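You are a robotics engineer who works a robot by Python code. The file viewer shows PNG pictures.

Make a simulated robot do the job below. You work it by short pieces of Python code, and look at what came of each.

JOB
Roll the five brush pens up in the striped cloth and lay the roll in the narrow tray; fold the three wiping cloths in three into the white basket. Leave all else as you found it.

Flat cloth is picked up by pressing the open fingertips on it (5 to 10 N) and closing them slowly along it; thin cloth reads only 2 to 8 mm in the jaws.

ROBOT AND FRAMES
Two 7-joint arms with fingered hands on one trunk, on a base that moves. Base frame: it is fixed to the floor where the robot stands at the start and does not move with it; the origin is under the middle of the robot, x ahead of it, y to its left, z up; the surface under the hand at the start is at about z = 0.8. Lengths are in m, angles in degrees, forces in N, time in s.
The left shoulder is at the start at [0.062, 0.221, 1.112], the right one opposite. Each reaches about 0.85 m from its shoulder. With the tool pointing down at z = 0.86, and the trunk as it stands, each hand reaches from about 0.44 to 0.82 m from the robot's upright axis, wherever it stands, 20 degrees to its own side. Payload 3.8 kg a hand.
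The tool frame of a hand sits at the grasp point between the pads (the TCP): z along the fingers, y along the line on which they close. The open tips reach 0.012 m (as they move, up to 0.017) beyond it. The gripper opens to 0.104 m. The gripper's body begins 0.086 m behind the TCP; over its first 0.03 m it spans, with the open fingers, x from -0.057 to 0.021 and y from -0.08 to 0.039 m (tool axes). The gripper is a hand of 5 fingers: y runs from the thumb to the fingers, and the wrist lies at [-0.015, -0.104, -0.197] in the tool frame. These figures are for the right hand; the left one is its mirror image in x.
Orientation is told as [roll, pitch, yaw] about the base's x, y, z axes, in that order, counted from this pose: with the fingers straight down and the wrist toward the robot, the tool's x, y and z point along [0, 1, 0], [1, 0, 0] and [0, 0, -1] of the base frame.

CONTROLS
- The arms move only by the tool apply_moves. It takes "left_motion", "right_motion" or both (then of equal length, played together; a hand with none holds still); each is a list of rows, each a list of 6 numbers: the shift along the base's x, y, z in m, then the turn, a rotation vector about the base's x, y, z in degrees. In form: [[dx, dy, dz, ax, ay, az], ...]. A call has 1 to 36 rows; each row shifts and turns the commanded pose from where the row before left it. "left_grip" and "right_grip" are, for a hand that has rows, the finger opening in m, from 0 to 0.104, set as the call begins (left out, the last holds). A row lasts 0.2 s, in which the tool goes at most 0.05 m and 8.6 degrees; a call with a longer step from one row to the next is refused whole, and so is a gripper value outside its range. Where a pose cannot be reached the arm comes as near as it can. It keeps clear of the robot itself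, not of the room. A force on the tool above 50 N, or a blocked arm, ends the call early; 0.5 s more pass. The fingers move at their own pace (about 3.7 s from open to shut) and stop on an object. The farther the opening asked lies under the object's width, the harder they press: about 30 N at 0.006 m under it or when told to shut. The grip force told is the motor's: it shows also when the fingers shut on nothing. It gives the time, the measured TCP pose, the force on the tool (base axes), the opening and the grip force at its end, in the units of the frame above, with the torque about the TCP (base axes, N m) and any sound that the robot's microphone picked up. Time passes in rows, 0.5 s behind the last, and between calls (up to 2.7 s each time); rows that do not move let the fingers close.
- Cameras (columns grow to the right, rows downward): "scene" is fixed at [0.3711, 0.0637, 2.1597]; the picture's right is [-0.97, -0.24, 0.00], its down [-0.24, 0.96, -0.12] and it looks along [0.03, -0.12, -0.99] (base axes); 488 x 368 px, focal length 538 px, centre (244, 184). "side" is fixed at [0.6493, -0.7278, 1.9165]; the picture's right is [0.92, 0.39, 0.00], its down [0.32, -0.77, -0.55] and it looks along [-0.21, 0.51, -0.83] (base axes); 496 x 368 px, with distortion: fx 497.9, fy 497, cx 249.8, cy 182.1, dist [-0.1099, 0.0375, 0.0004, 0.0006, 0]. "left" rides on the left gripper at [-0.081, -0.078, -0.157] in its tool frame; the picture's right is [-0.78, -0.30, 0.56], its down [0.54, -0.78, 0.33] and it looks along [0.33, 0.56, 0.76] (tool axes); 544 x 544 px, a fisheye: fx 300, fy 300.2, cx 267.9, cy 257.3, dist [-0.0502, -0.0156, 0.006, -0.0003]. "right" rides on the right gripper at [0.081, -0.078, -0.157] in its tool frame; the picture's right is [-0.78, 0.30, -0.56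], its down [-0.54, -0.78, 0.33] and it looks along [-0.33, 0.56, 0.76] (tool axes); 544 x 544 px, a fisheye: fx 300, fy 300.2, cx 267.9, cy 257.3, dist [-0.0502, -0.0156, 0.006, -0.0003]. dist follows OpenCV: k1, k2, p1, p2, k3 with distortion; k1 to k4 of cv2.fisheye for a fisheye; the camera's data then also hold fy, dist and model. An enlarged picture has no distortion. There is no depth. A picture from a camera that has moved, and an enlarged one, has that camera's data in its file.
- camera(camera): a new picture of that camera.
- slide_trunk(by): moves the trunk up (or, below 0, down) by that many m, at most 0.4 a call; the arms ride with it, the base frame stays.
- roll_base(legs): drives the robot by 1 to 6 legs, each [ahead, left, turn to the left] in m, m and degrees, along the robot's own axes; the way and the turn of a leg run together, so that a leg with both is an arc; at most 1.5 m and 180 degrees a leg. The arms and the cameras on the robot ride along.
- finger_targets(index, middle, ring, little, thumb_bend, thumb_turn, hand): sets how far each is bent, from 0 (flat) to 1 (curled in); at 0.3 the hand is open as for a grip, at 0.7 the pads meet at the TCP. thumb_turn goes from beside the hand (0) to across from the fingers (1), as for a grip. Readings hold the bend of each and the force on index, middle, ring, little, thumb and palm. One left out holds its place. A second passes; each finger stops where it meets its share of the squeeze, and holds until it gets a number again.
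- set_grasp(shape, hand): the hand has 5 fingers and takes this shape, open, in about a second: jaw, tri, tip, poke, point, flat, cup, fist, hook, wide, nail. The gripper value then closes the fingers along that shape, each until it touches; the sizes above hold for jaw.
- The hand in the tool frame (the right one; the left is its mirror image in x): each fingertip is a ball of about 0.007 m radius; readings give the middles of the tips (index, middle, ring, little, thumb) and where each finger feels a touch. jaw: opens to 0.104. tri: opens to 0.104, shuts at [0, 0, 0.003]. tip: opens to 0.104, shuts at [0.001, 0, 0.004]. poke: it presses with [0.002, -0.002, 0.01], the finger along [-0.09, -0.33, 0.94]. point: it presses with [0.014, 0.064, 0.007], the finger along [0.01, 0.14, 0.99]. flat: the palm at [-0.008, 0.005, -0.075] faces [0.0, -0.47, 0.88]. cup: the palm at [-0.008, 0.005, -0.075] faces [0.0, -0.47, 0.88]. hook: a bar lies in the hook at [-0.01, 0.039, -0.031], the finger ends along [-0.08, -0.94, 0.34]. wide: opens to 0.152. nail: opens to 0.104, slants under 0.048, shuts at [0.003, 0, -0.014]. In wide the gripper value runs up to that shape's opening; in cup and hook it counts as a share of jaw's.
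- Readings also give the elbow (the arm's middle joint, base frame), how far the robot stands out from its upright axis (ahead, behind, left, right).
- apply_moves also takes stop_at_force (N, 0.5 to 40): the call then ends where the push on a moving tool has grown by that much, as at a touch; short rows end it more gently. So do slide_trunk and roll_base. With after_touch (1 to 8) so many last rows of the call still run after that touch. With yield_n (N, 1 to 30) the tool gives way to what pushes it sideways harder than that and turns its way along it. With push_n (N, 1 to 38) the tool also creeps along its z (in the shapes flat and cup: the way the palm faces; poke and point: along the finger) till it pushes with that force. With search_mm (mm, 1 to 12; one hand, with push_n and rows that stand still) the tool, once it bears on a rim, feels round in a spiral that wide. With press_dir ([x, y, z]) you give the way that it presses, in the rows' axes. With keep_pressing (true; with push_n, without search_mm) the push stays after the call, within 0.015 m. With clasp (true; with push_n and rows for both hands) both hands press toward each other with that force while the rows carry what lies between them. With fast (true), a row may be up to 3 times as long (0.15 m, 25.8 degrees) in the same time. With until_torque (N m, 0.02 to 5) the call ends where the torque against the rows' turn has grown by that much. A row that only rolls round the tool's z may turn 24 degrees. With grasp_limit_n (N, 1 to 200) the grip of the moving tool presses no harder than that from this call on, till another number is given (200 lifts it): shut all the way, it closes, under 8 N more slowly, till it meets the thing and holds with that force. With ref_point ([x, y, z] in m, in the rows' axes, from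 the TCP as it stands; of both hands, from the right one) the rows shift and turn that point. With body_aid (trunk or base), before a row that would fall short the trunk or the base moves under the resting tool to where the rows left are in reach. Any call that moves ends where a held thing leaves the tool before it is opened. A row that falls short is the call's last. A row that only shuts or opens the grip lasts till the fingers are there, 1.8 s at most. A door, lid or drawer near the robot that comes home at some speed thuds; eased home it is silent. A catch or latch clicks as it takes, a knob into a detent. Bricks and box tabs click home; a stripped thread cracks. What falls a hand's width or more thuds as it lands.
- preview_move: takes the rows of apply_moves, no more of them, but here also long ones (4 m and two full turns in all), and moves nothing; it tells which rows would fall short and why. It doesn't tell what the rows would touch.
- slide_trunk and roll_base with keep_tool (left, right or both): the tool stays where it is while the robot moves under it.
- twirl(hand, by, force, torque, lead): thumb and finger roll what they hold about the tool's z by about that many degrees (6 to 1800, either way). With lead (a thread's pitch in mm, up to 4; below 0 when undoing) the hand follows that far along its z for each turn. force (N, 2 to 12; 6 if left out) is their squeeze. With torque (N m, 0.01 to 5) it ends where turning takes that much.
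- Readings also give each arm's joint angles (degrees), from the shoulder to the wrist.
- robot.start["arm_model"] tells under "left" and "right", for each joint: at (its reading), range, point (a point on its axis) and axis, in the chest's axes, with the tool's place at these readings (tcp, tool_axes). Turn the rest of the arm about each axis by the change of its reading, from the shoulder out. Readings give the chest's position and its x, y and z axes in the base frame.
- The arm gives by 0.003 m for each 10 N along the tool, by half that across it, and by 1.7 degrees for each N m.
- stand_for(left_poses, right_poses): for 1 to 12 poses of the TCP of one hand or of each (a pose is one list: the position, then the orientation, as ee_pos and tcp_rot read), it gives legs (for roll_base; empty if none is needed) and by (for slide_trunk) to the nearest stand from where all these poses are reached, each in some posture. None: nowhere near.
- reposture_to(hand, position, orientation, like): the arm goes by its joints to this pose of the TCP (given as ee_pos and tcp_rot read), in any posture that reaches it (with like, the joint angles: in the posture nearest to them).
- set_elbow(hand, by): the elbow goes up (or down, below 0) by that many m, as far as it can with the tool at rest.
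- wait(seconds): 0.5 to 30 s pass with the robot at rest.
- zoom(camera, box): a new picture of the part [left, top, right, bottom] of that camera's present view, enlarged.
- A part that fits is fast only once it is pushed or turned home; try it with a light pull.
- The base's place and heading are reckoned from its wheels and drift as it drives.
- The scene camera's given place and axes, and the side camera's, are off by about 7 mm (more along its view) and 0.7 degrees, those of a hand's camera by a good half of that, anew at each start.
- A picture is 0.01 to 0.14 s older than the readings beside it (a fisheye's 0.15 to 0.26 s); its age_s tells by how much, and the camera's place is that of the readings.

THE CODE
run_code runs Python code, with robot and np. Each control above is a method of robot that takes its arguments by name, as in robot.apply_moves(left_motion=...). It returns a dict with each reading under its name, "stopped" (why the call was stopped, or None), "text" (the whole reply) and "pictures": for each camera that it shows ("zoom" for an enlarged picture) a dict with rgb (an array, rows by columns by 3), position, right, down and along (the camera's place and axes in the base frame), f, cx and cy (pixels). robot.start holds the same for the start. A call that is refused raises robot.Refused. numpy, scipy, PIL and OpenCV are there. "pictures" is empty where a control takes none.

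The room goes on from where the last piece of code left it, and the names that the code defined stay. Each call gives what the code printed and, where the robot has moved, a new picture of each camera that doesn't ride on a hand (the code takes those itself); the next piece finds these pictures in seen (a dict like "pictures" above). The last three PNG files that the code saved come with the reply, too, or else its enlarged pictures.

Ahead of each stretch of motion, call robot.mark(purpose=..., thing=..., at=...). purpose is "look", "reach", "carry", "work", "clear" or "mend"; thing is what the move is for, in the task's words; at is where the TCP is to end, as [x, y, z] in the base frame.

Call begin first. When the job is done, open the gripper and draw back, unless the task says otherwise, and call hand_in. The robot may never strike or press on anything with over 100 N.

Request:
begin()

```text
The code runs in /workdir/runs/start0.
clock: 0.0
left_ee_pos: [0.5394, 0.0811, 0.9453]
left_tcp_rot: [0.0, 0.3, -0.3]
left_ft_force: [0.0, 0.0, 0.0]
left_wrist_torque: [0.0, 0.0, 0.0]
left_finger_gap: 0.1037
left_finger_force: 0.1
left_shape: jaw
left_bend: [0.3, 0.3, 0.3, 0.3, 0.3, 0.97]
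left_finger forces: [0.0, 0.0, 0.0, 0.0, 0.0, 0.1]
left_fingertips: [[-0.0069, 0.0573, 0.0031], [0.0115, 0.0583, 0.0044], [0.0286, 0.0591, 0.0005], [0.0432, 0.0568, -0.0194], [-0.0008, -0.0598, 0.0015]]
left_joint angles: [74.1, 34.4, -55.7, 112.4, 41.7, -97.4, 58.3]
left_elbow: [0.2981, 0.3661, 1.0141]
right_ee_pos: [0.3879, -0.3334, 0.9246]
right_tcp_rot: [-0.5, -0.1, 0.2]
right_ft_force: [0.0, 0.0, 0.0]
right_wrist_torque: [0.0, 0.0, 0.0]
right_finger_gap: 0.1037
right_finger_force: 0.0
right_shape: jaw
right_bend: [0.3, 0.3, 0.3, 0.3, 0.3, 0.97]
right_finger forces: [0.0, 0.0, 0.1, 0.0, 0.0, 0.1]
right_fingertips: [[0.0066, 0.0583, 0.0033], [-0.0113, 0.0587, 0.0037], [-0.0287, 0.0581, -0.0001], [-0.043, 0.057, -0.0183], [0.0005, -0.0592, 0.0026]]
right_joint angles: [25.1, 139.2, -30.1, 143.1, 75.0, -20.3, 59.3]
right_elbow: [0.033, -0.4231, 1.323]
trunk travel left (down, up): [-0.193, 0.263]
robot x, y, heading: [-0.0017, 0.0027, -0.0]
stands out: [0.62, 0.32, 0.44, 0.5]
chest position: [0.023, -0.0001, 1.1186]
chest axes: [[0.9834, 0.0, -0.1813], [0.0, 1.0, 0.0], [0.1813, 0.0, 0.9834]]
at 0 s; pictures: scene, side
```

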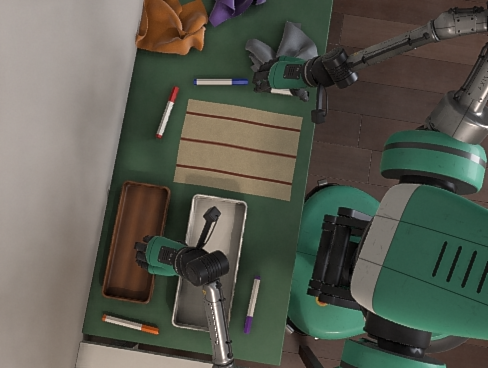

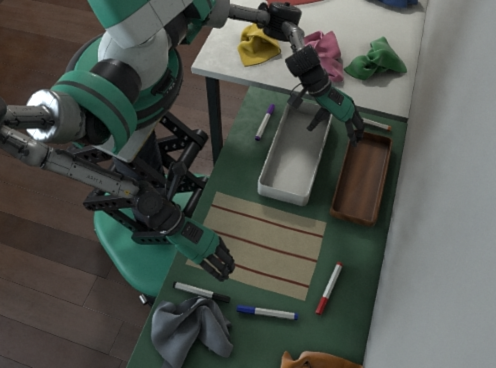

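```python
import numpy as np, cv2
from PIL import Image
def save(p,name,s=1):
    im=Image.fromarray(np.asarray(p['rgb']).astype(np.uint8))
    if s!=1: im=im.resize((int(im.width*s),int(im.height*s)),Image.LANCZOS)
    im.save(name)
print(robot.start.keys())
S=robot.start['pictures']
for k in S: print(k,{a:b for a,b in S[k].items() if a!='rgb'})
L=robot.camera(camera='left')['pictures']['left']
R=robot.camera(camera='right')['pictures']['right']
print({a:b for a,b in L.items() if a!='rgb'})
print({a:b for a,b in R.items() if a!='rgb'})
save(L,'l.png',1.6); save(R,'r.png',1.6); save(S['scene'],'s.png',2.5)
print(robot.start['arm_model'])
```

```text
dict_keys(['stopped', 'text', 'clock', 'left_ee_pos', 'left_tcp_rot', 'left_ft_force', 'left_wrist_torque', 'left_finger_gap', 'left_finger_force', 'left_shape', 'left_bend', 'left_finger forces', 'left_fingertips', 'left_joint angles', 'left_elbow', 'right_ee_pos', 'right_tcp_rot', 'right_ft_force', 'right_wrist_torque', 'right_finger_gap', 'right_finger_force', 'right_shape', 'right_bend', 'right_finger forces', 'right_fingertips', 'right_joint angles', 'right_elbow', 'trunk travel left (down, up)', 'robot x, y, heading', 'stands out', 'chest position', 'chest axes', 'pictures', 'arm_model'])
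scene {'position': array([0.3711, 0.0637, 2.1597]), 'right': array([-0.9706, -0.2406,  0.    ]), 'down': array([-0.2388,  0.9633, -0.1228]), 'along': array([ 0.0296, -0.1192, -0.9924]), 'f': 537.6, 'cx': 244.0, 'cy': 184.0, 'age_s': 0.043}
right {'position': array([ 0.309 , -0.2513,  1.0802]), 'right': array([ 0.2978, -0.7699,  0.5644]), 'down': array([-0.7731, -0.5414, -0.3306]), 'along': array([ 0.56  , -0.3378, -0.7564]), 'f': 300.0, 'cx': 267.9, 'cy': 257.3, 'fy': 300.2, 'dist': array([-0.0502, -0.0156,  0.006 , -0.0003]), 'model': 'fisheye', 'age_s': 0.209}
left {'position': array([4.6220e-01, 2.0000e-04, 1.1025e+00]), 'right': array([-0.3014, -0.7743, -0.5564]), 'down': array([-0.7756,  0.5385, -0.3292]), 'along': array([ 0.5546,  0.3324, -0.7629]), 'f': 300.0, 'cx': 267.9, 'cy': 257.3, 'fy': 300.2, 'dist': array([-0.0502, -0.0156,  0.006 , -0.0003]), 'model': 'fisheye', 'age_s': 0.179}
side {'position': array([ 0.6493, -0.7278,  1.9165]), 'right': array([0.9218, 0.3876, 0.    ]), 'down': array([ 0.3234, -0.769 , -0.5515]), 'along': array([-0.2138,  0.5083, -0.8342]), 'f': 497.9, 'cx': 249.8, 'cy': 182.1, 'fy': 497.0, 'dist': array([-0.1099,  0.0375,  0.0004,  0.0006,  0.    ]), 'model': 'radial', 'age_s': 0.051}
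{'position': array([4.6220e-01, 2.0000e-04, 1.1025e+00]), 'right': array([-0.3014, -0.7743, -0.5564]), 'down': array([-0.7756,  0.5385, -0.3292]), 'along': array([ 0.5546,  0.3324, -0.7629]), 'f': 300.0, 'cx': 267.9, 'cy': 257.3, 'fy': 300.2, 'dist': array([-0.0502, -0.0156,  0.006 , -0.0003]), 'model': 'fisheye', 'age_s': 0.179}
{'position': array([ 0.309 , -0.2513,  1.0802]), 'right': array([ 0.2978, -0.7699,  0.5644]), 'down': array([-0.7731, -0.5414, -0.3306]), 'along': array([ 0.56  , -0.3378, -0.7564]), 'f': 300.0, 'cx': 267.9, 'cy': 257.3, 'fy': 300.2, 'dist': array([-0.0502, -0.0156,  0.006 , -0.0003]), 'model': 'fisheye', 'age_s': 0.209}
{'left': {'at': [74.15, 34.43, -55.71, 112.37, 41.74, -97.4, 58.25], 'range': [[-66.0, 170.0], [-23.0, 147.0], [-147.0, 147.0], [2.0, 144.0], [-164.0, 164.0], [-115.0, 115.0], [-172.0, 172.0]], 'point': [[0.0397, 0.1521, 0.0002], [0.0397, 0.2212, 0.0002], [0.1092, 0.2707, -0.0195], [0.2893, 0.3661, -0.0533], [0.3446, 0.2851, -0.0055], [0.4016, 0.0966, 0.0991], [0.442, 0.0964, 0.0617]], 'axis': [[0.0, -1.0, 0.0], [0.2729, 0.0, 0.962], [-0.7936, -0.5653, 0.2251], [0.0809, -0.4648, -0.8817], [-0.2556, 0.8454, -0.469], [-0.581, -0.5221, -0.6244], [-0.7334, 0.0031, 0.6798]], 'slides': [False, False, False, False, False, False, False], 'tcp': [0.5392, 0.0811, -0.0766], 'tool_axes': [[0.0055, 1.0, 0.0013], [0.9843, -0.0057, 0.1766], [0.1766, 0.0003, -0.9843]]}, 'right': {'at': [25.14, 139.18, -30.08, 143.1, 75.05, -20.29, 59.3], 'range': [[-66.0, 170.0], [-23.0, 147.0], [-147.0, 147.0], [2.0, 144.0], [-164.0, 164.0], [-115.0, 115.0], [-172.0, 172.0]], 'point': [[0.0397, -0.152, 0.0002], [0.0397, -0.221, 0.0002], [0.0115, -0.2783, 0.0602], [-0.0269, -0.4231, 0.2024], [0.0743, -0.4128, 0.1632], [0.2552, -0.347, 0.0506], [0.2958, -0.3473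, 0.0135]], 'axis': [[0.0, -1.0, 0.0], [-0.9052, 0.0, -0.425], [-0.3217, -0.6536, 0.6851], [0.2133, 0.6549, 0.725], [0.8112, 0.2949, -0.505], [0.5811, -0.5032, 0.6396], [0.7381, -0.0051, -0.6747]], 'slides': [False, False, False, False, False, False, False], 'tcp': [0.394, -0.3334, -0.1243], 'tool_axes': [[-0.0019, 1.0, -0.0097], [0.983, 0.0037, 0.1834], [0.1834, -0.0092, -0.983]]}}
at 0 s; pictures: l.png, r.png, s.png
```

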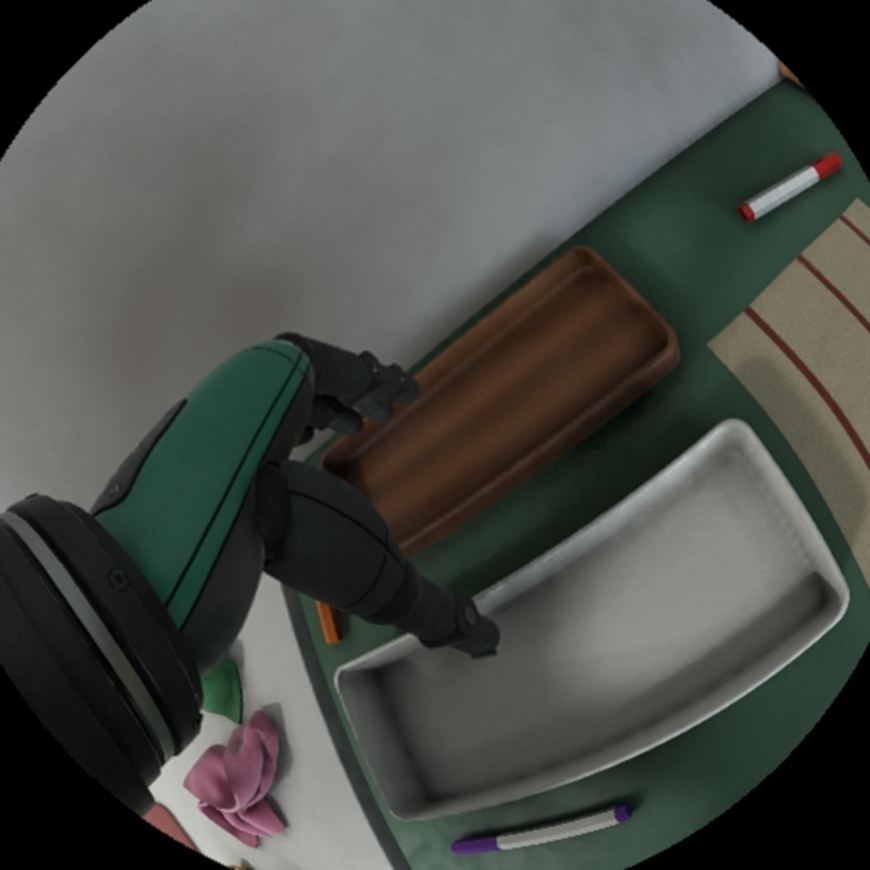

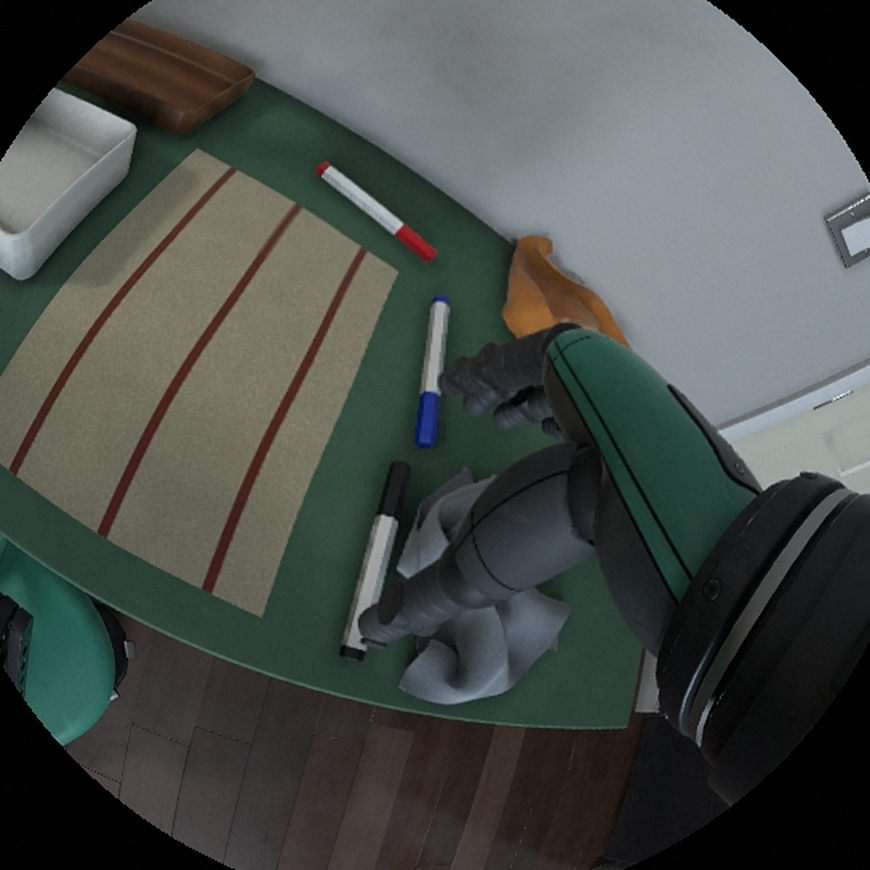

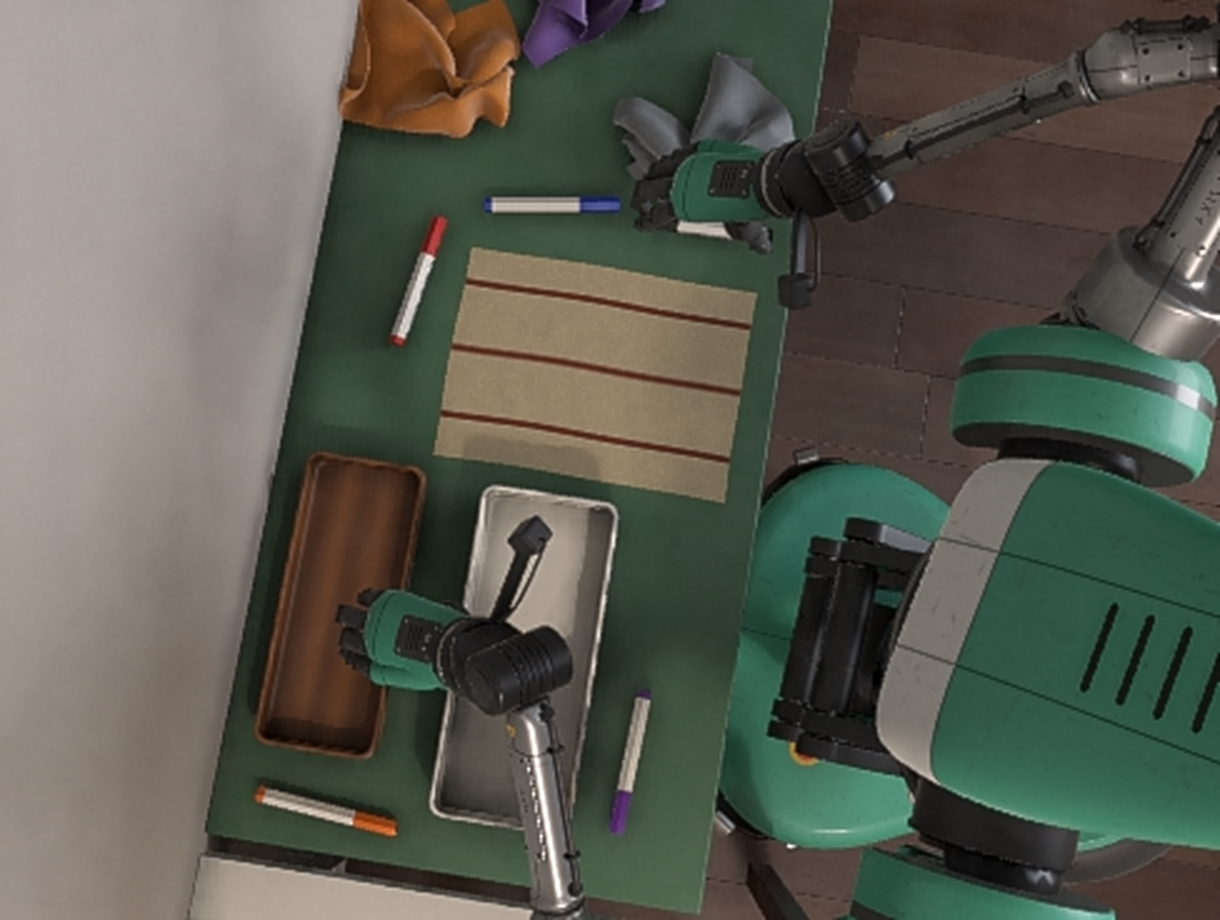

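```python
save(S['side'],'side.png',2.5)
z=robot.zoom(camera='side',box=[200,0,440,140])['pictures']['zoom']; print(z['rgb'].shape,{a:b for a,b in z.items() if a!='rgb'}); save(z,'z1.png',2)
z=robot.zoom(camera='scene',box=[120,0,340,140])['pictures']['zoom']; save(z,'z2.png',2)
```

```text
(369, 496, 3) {'position': array([ 0.6493, -0.7278,  1.9165]), 'right': array([0.9218, 0.3876, 0.    ]), 'down': array([ 0.3234, -0.769 , -0.5515]), 'along': array([-0.2138,  0.5083, -0.8342]), 'f': 1002.2, 'cx': 101.8, 'cy': 394.6, 'age_s': 0.051}
at 0 s; pictures: side.png, z1.png, z2.png
```

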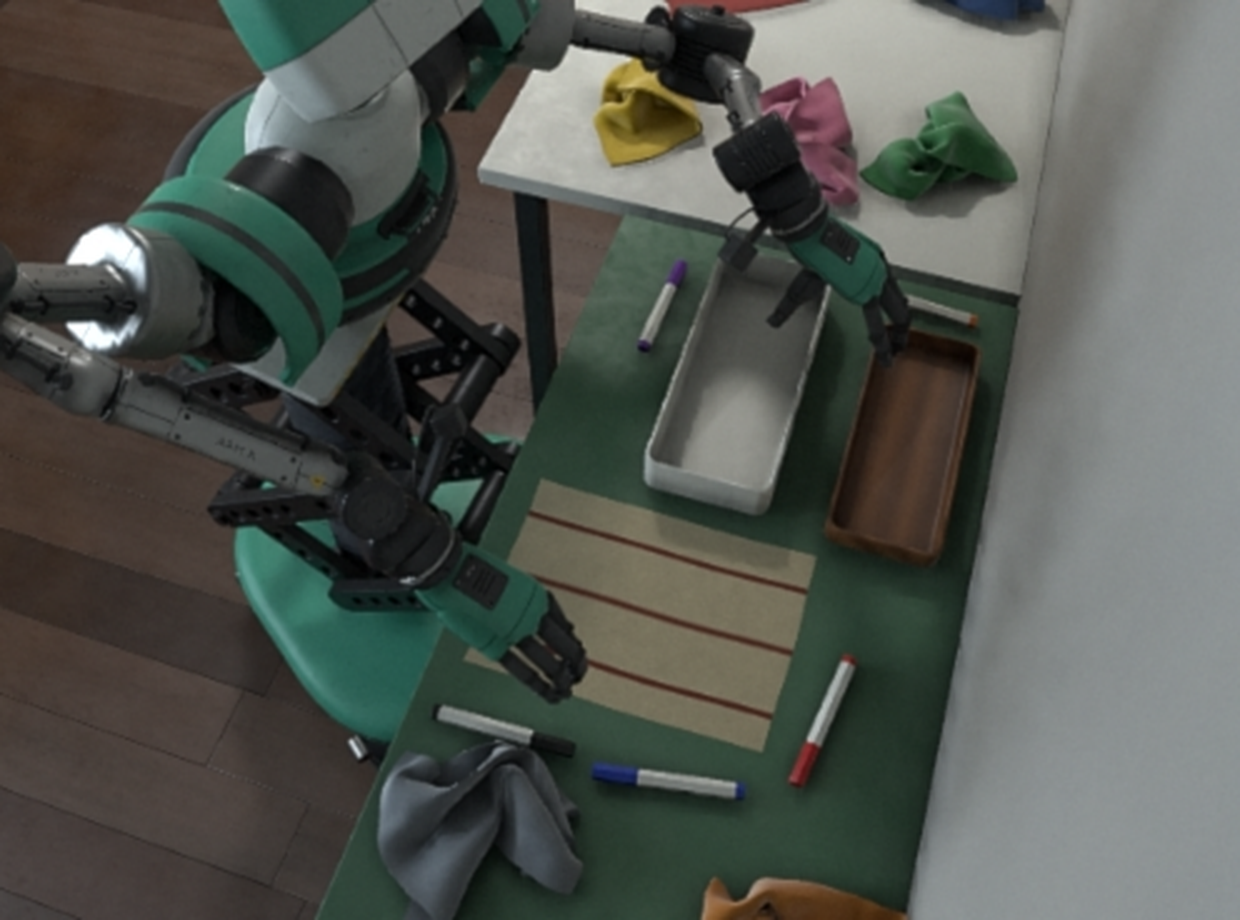

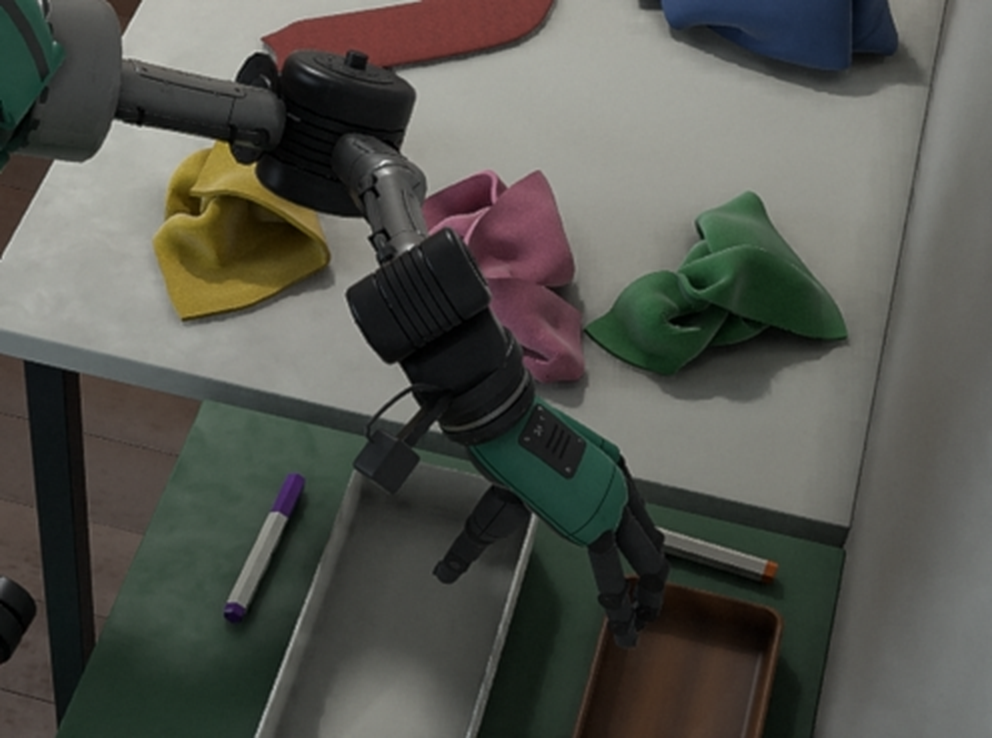

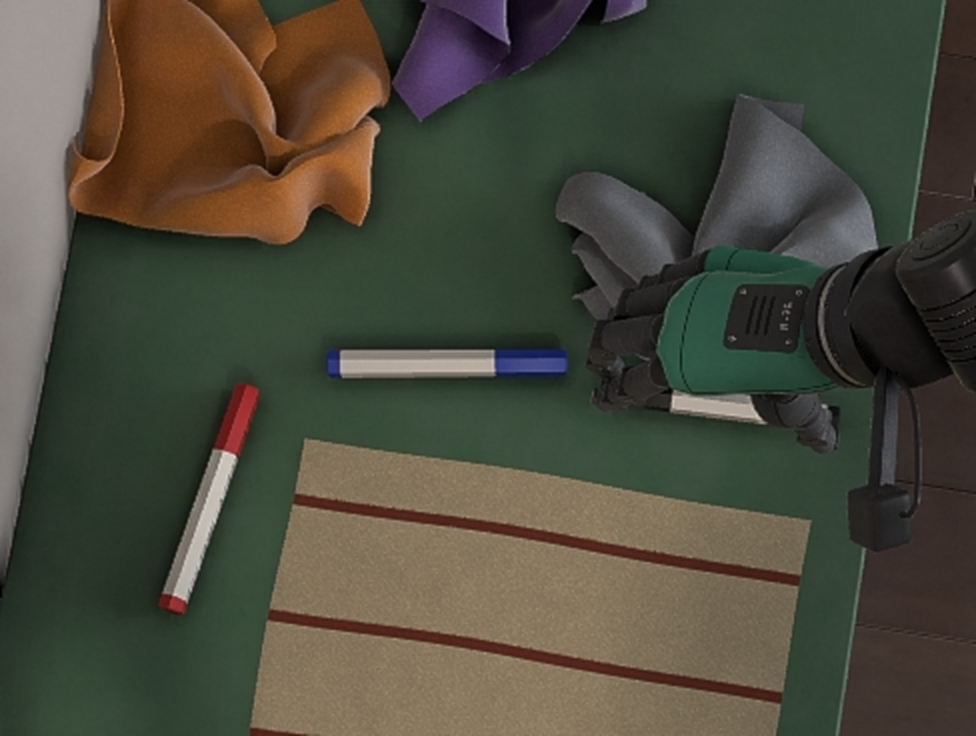

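```python
def proj(p,P):
    P=np.asarray(P,float); d=P-np.asarray(p['position'])
    x=d@np.asarray(p['right']); y=d@np.asarray(p['down']); z=d@np.asarray(p['along'])
    f=p['f']; fy=p.get('fy',f); m=p.get('model')
    if m=='fisheye':
        r=np.hypot(x,y); th=np.arctan2(r,z); k=p['dist']
        td=th*(1+k[0]*th**2+k[1]*th**4+k[2]*th**6+k[3]*th**8)
        s=td/np.maximum(r,1e-9); u=x*s; v=y*s
    else:
        z=np.where(z>1e-3,z,1e-3)
        u=x/z; v=y/z
        if m=='radial':
            k1,k2,p1,p2,k3=p['dist']; r2=u*u+v*v; g=1+k1*r2+k2*r2**2+k3*r2**3
            u,v=u*g+2*p1*u*v+p2*(r2+2*u*u), v*g+p1*(r2+2*v*v)+2*p2*u*v
    return np.stack([f*u+p['cx'],fy*v+p['cy']],-1)
def ray(p,u,v):
    f=p['f']; fy=p.get('fy',f); m=p.get('model')
    a=(u-p['cx'])/f; b=(v-p['cy'])/fy
    if m=='fisheye':
        td=np.hypot(a,b); k=p['dist']; th=td
        for _ in range(30):
            th=td/(1+k[0]*th**2+k[1]*th**4+k[2]*th**6+k[3]*th**8)
        s=np.sin(th)/max(td,1e-9); d=np.array([a*s,b*s,np.cos(th)])
    else:
        x,y=a,b
        if m=='radial':
            k1,k2,p1,p2,k3=p['dist']
            for _ in range(30):
                r2=x*x+y*y; g=1+k1*r2+k2*r2**2+k3*r2**3
                x,y=(a-2*p1*x*y-p2*(r2+2*x*x))/g,(b-p1*(r2+2*y*y)-2*p2*x*y)/g
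        d=np.array([x,y,1.])
    D=d[0]*np.asarray(p['right'])+d[1]*np.asarray(p['down'])+d[2]*np.asarray(p['along'])
    return D/np.linalg.norm(D)
def onz(p,u,v,z):
    D=ray(p,u,v); o=np.asarray(p['position']); return o+D*(z-o[2])/D[2]
def tri(obs):
    A=np.zeros((3,3)); b=np.zeros(3)
    for p,u,v in obs:
        D=ray(p,u,v); M=np.eye(3)-np.outer(D,D); A+=M; b+=M@np.asarray(p['position'])
    X=np.linalg.solve(A,b)
    e=[np.linalg.norm(np.cross(ray(p,u,v),X-np.asarray(p['position']))) for p,u,v in obs]
    return X,np.round(e,4)
def ortho(p,z,xr,yr,res=0.001,grid=0.05,name=None,marks=()):
    # picture: up = +x, left = +y
    xs=np.arange(xr[1],xr[0],-res); ys=np.arange(yr[1],yr[0],-res)
    X,Y=np.meshgrid(xs,ys,indexing='ij'); P=np.stack([X,Y,np.full_like(X,z)],-1)
    uv=proj(p,P).astype(np.float32)
    im=cv2.remap(np.ascontiguousarray(p['rgb']).astype(np.uint8),uv[...,0]-0.5*0,uv[...,1]-0.5*0,cv2.INTER_CUBIC)
    if grid:
        ov=im.copy()
        for x in np.arange(np.ceil(xr[0]/grid)*grid,xr[1],grid):
            r=int(round((xr[1]-x)/res)); cv2.line(ov,(0,r),(im.shape[1],r),(255,255,255),1)
        for y in np.arange(np.ceil(yr[0]/grid)*grid,yr[1],grid):
            c=int(round((yr[1]-y)/res)); cv2.line(ov,(c,0),(c,im.shape[0]),(255,255,255),1)
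        im=cv2.addWeighted(im,0.8,ov,0.2,0)
        for x in np.arange(np.ceil(xr[0]/grid)*grid,xr[1],grid):
            r=int(round((xr[1]-x)/res)); cv2.putText(im,'%.2f'%x,(2,r-2),0,0.4,(255,255,0),1)
        for y in np.arange(np.ceil(yr[0]/grid)*grid,yr[1],grid):
            c=int(round((yr[1]-y)/res)); cv2.putText(im,'%.2f'%y,(c+1,12),0,0.4,(255,255,0),1)
    for m in marks:
        cv2.circle(im,(int(round((yr[1]-m[1])/res)),int(round((xr[1]-m[0])/res))),4,(0,255,255),1)
    if name: Image.fromarray(im).save(name)
    return im
np.set_printoptions(precision=4,suppress=True)
# cloth corners
sc=S['scene']; sd=S['side']
for a,b,c in [((471/2.5,248/2.5),(763/2.5,751/2.5),(398/1.6,271/1.6)),((434/2.5,455/2.5),(816/2.5,556/2.5),(197/1.6,149/1.6)),((756/2.5,294/2.5),(465/2.5,660/2.5),(263/1.6,617/1.6))]:
    print(tri([(sc,*a),(sd,*b)]),tri([(sc,*a),(sd,*b),(R,*c)]))
ortho(sc,0.8,(0.2,0.8),(-0.8,0.5),0.001,name='o1.png')
ortho(sd,0.8,(0.2,0.8),(-0.8,0.5),0.001,name='o2.png')
z=robot.zoom(camera='side',box=[230,0,430,60])['pictures']['zoom']; save(z,'z1.png',2)
```

```text
(array([ 0.6107, -0.2896,  0.7646]), array([0.0008, 0.0008])) (array([ 0.6113, -0.2945,  0.7983]), array([0.0141, 0.0077, 0.0101]))
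(array([ 0.5913, -0.065 ,  0.765 ]), array([0.0014, 0.0014])) (array([ 0.5946, -0.0756,  0.7944]), array([0.015 , 0.0068, 0.0136]))
(array([ 0.3033, -0.3147,  0.7632]), array([0.0017, 0.0017])) (array([ 0.3136, -0.3199,  0.787 ]), array([0.0142, 0.0061, 0.0149]))
at 0 s; pictures: o1.png, o2.png, z1.png
```

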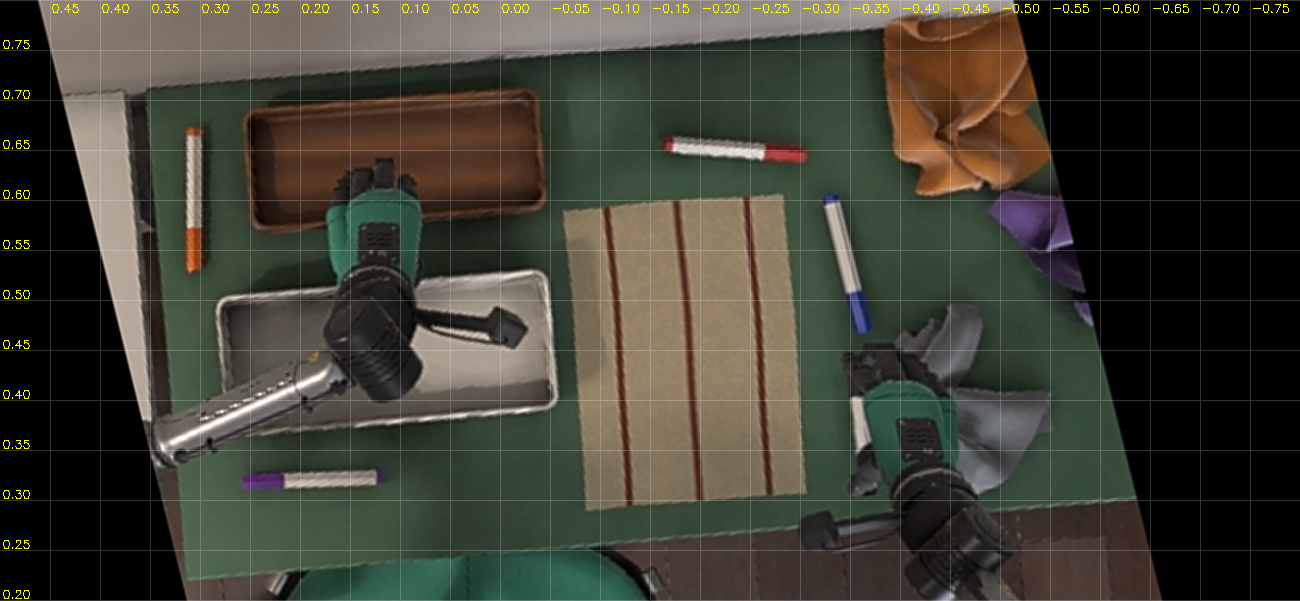

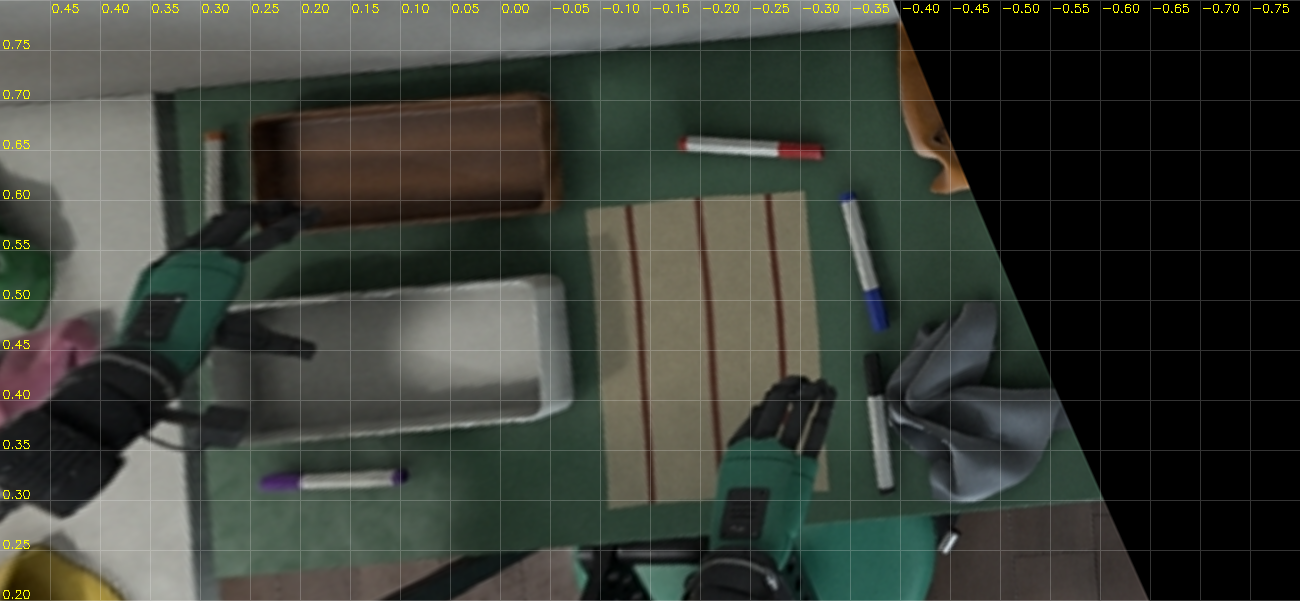

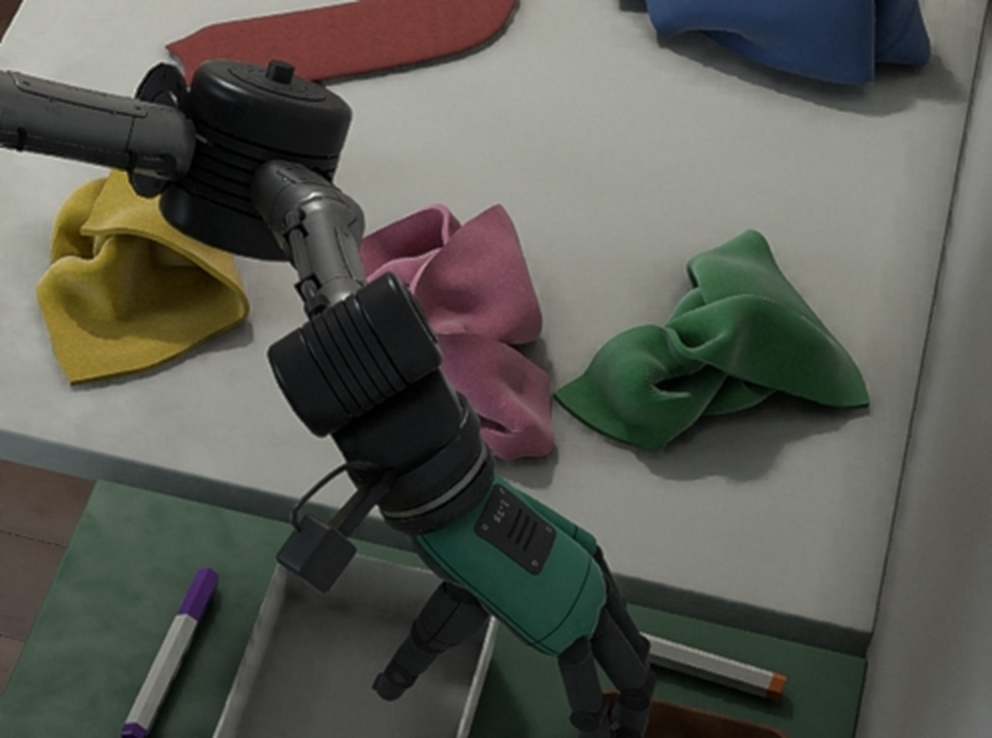

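```python
z=robot.zoom(camera='right',box=[220,270,480,530])['pictures']['zoom']; save(z,'z1.png',1.8)
z=robot.zoom(camera='left',box=[40,360,240,544])['pictures']['zoom']; save(z,'z2.png',1.8)
z=robot.zoom(camera='scene',box=[130,0,270,70])['pictures']['zoom']; save(z,'z3.png',2.2)
```

```text
at 0 s; pictures: z1.png, z2.png, z3.png
```

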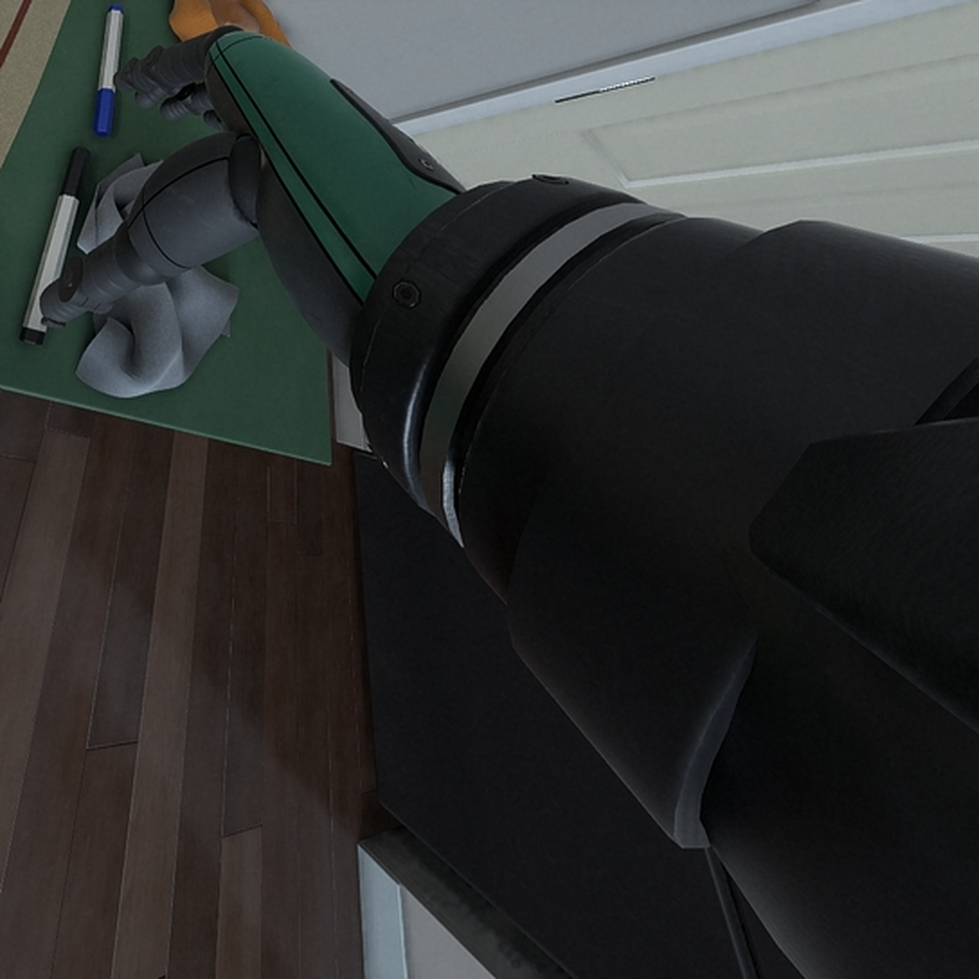

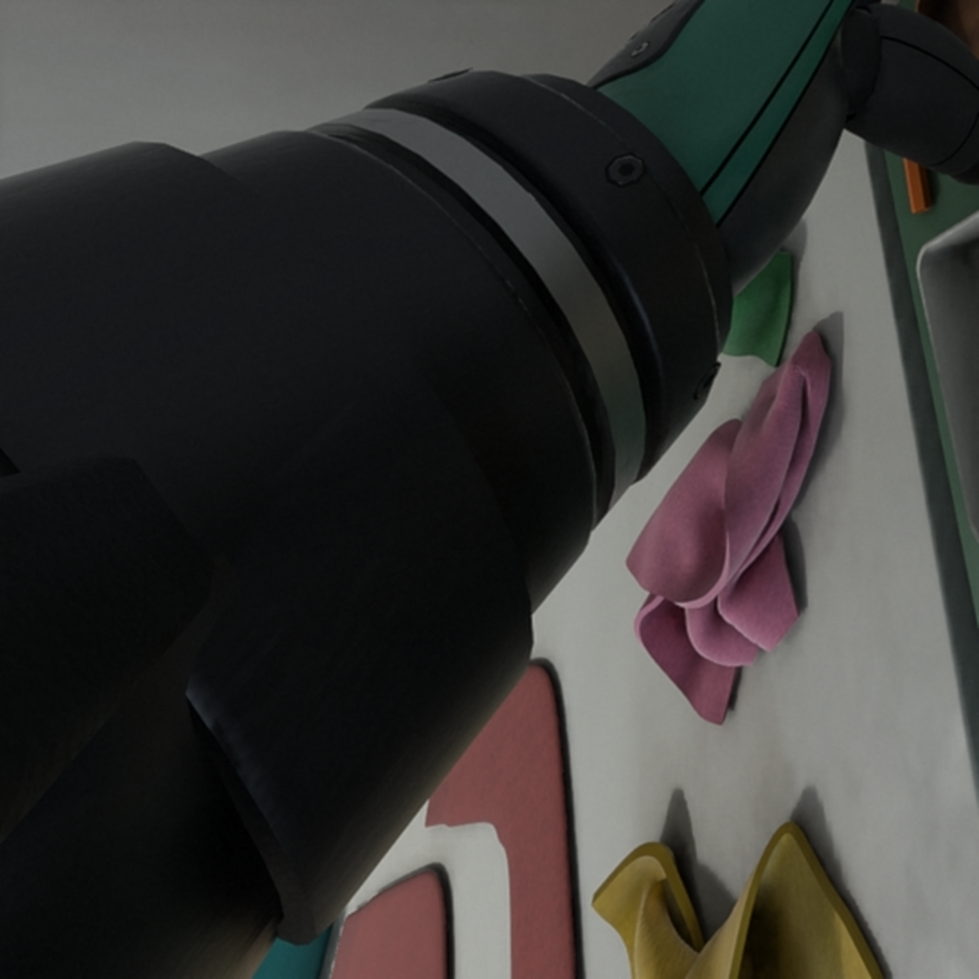

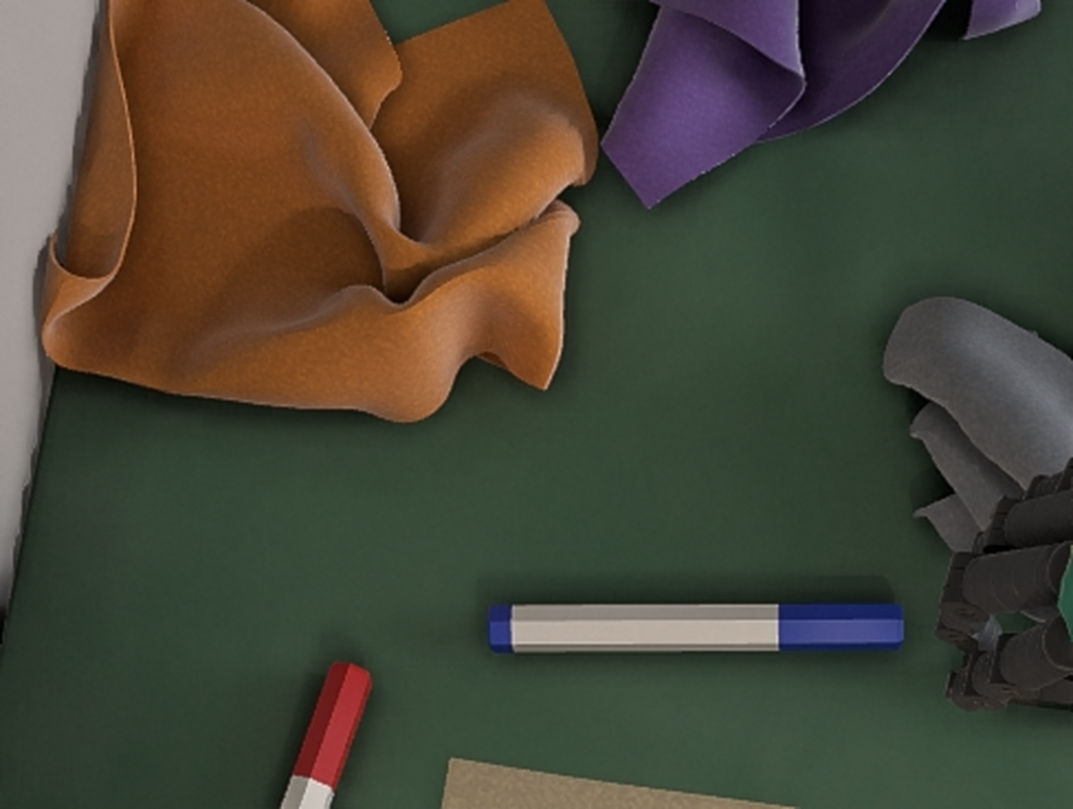

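```python
def zoom(cam,box):
    return robot.zoom(camera=cam,box=[int(round(b)) for b in box])['pictures']['zoom']
Z={}
Z['sc1']=zoom('scene',[150,70,320,210]); Z['sd1']=zoom('side',[165,180,350,325]); 
save(Z['sc1'],'z1.png',2); save(Z['sd1'],'z2.png',2)
save(R,'z3.png',2.5)
for k in Z: print(k,Z[k]['rgb'].shape,{a:b for a,b in Z[k].items() if a!='rgb'})
```

```text
sc1 (368, 488, 3) {'position': array([0.3711, 0.0637, 2.1597]), 'right': array([-0.9706, -0.2406,  0.    ]), 'down': array([-0.2388,  0.9633, -0.1228]), 'along': array([ 0.0296, -0.1192, -0.9924]), 'f': 1413.0, 'cx': 267.7, 'cy': 299.7, 'age_s': 0.043}
sd1 (369, 496, 3) {'position': array([ 0.6493, -0.7278,  1.9165]), 'right': array([0.9218, 0.3876, 0.    ]), 'down': array([ 0.3234, -0.769 , -0.5515]), 'along': array([-0.2138,  0.5083, -0.8342]), 'f': 1248.2, 'cx': 228.3, 'cy': 5.2, 'age_s': 0.051}
at 0 s; pictures: z1.png, z2.png, z3.png
```

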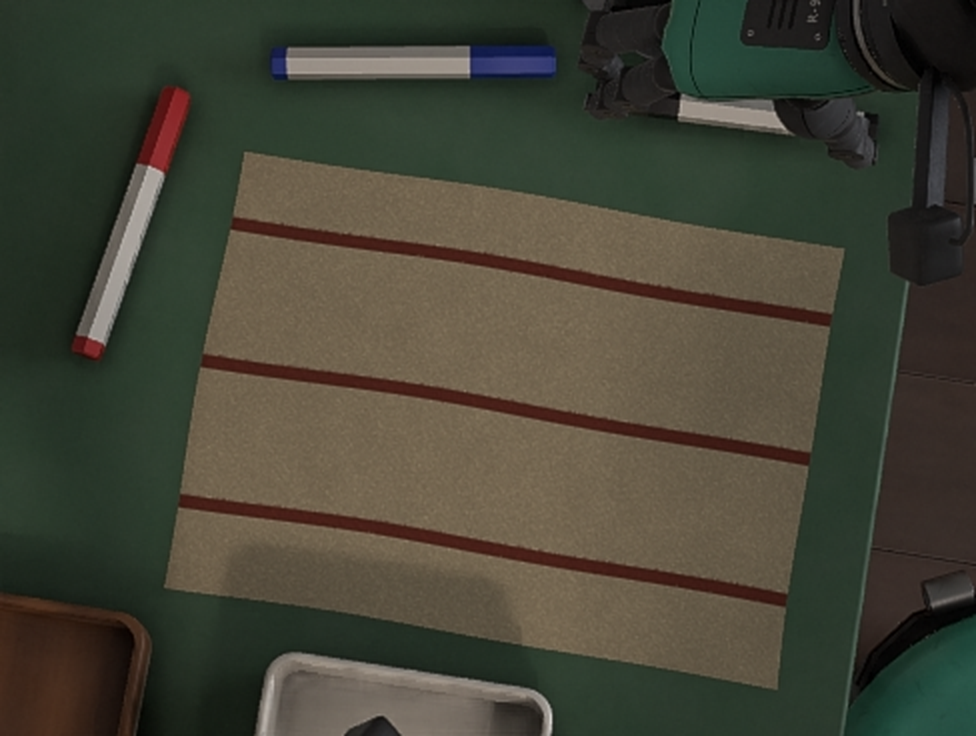

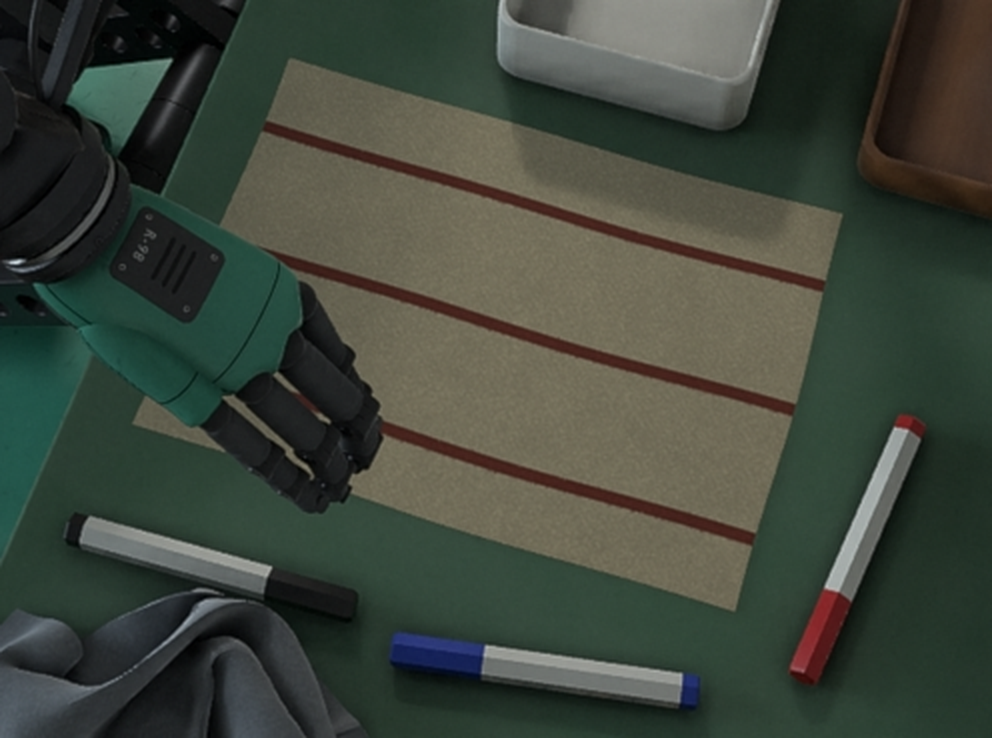

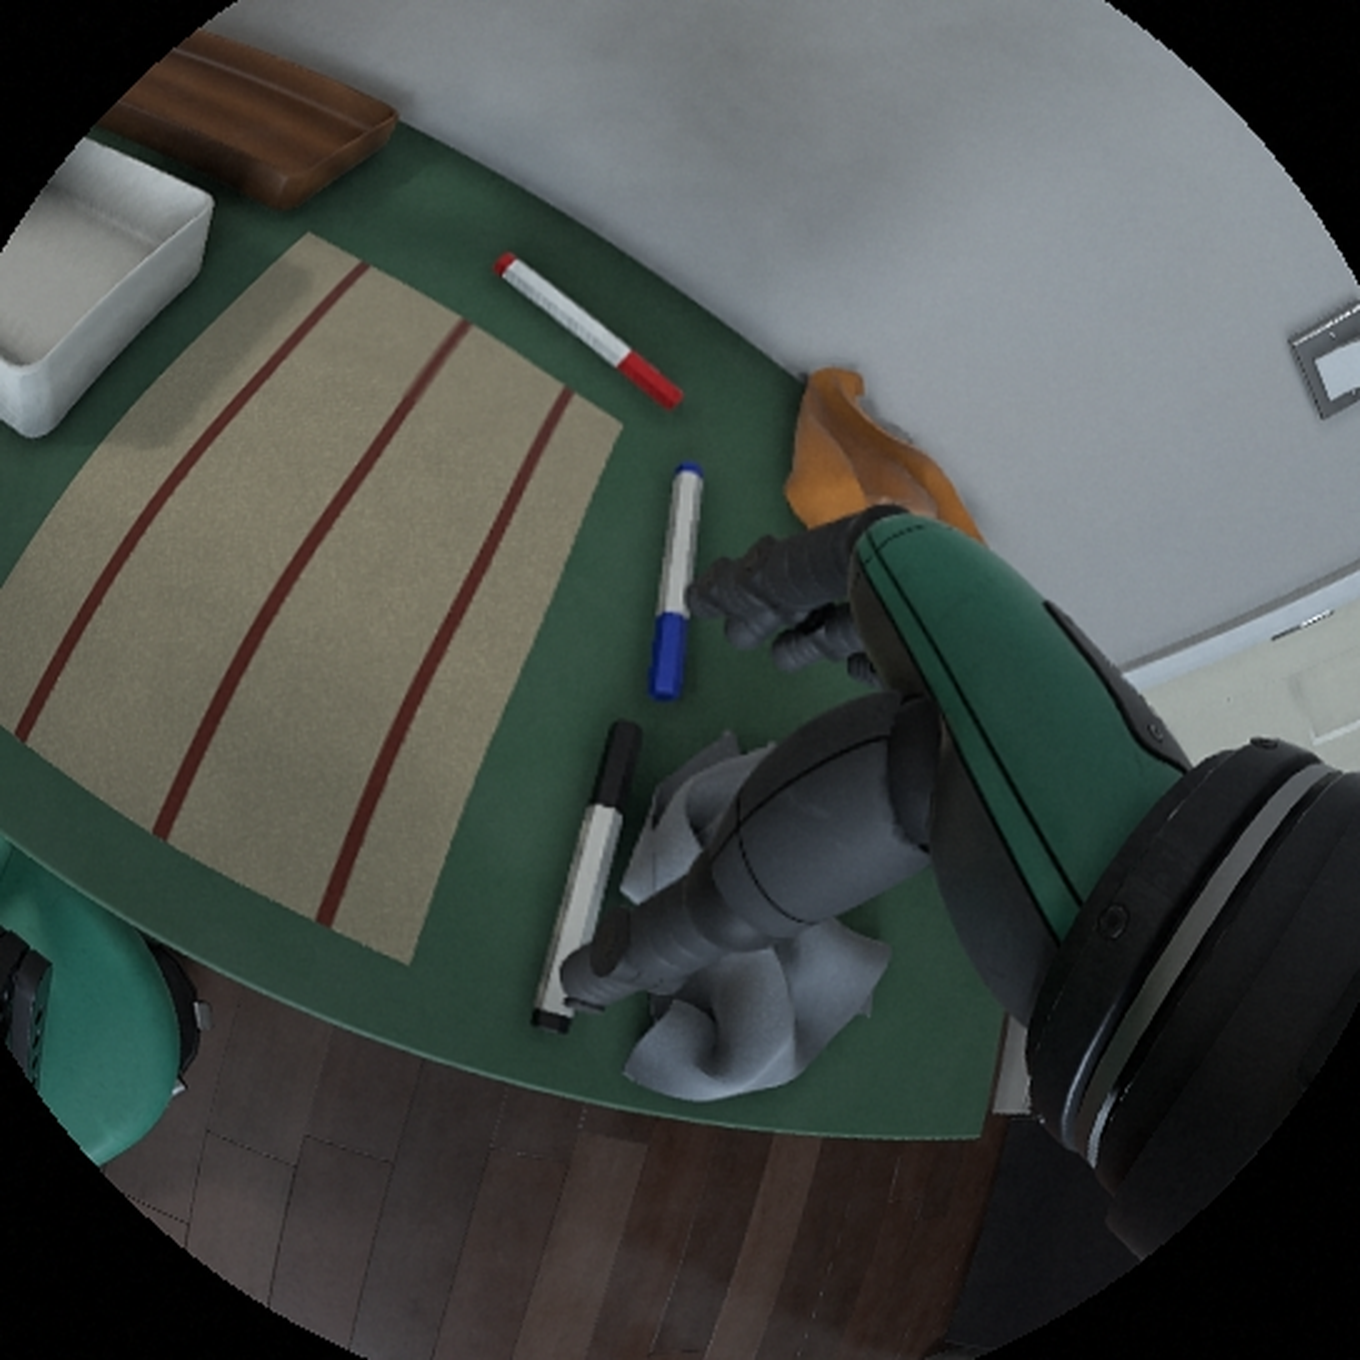

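```python
Z['sc2']=zoom('scene',[70,170,290,368]); Z['sd2']=zoom('side',[230,80,420,240]); 
save(Z['sc2'],'z1.png',2.5); save(Z['sd2'],'z2.png',2.5)
save(L,'z3.png',2.5)
```

```text
at 0 s; pictures: z1.png, z2.png, z3.png
```

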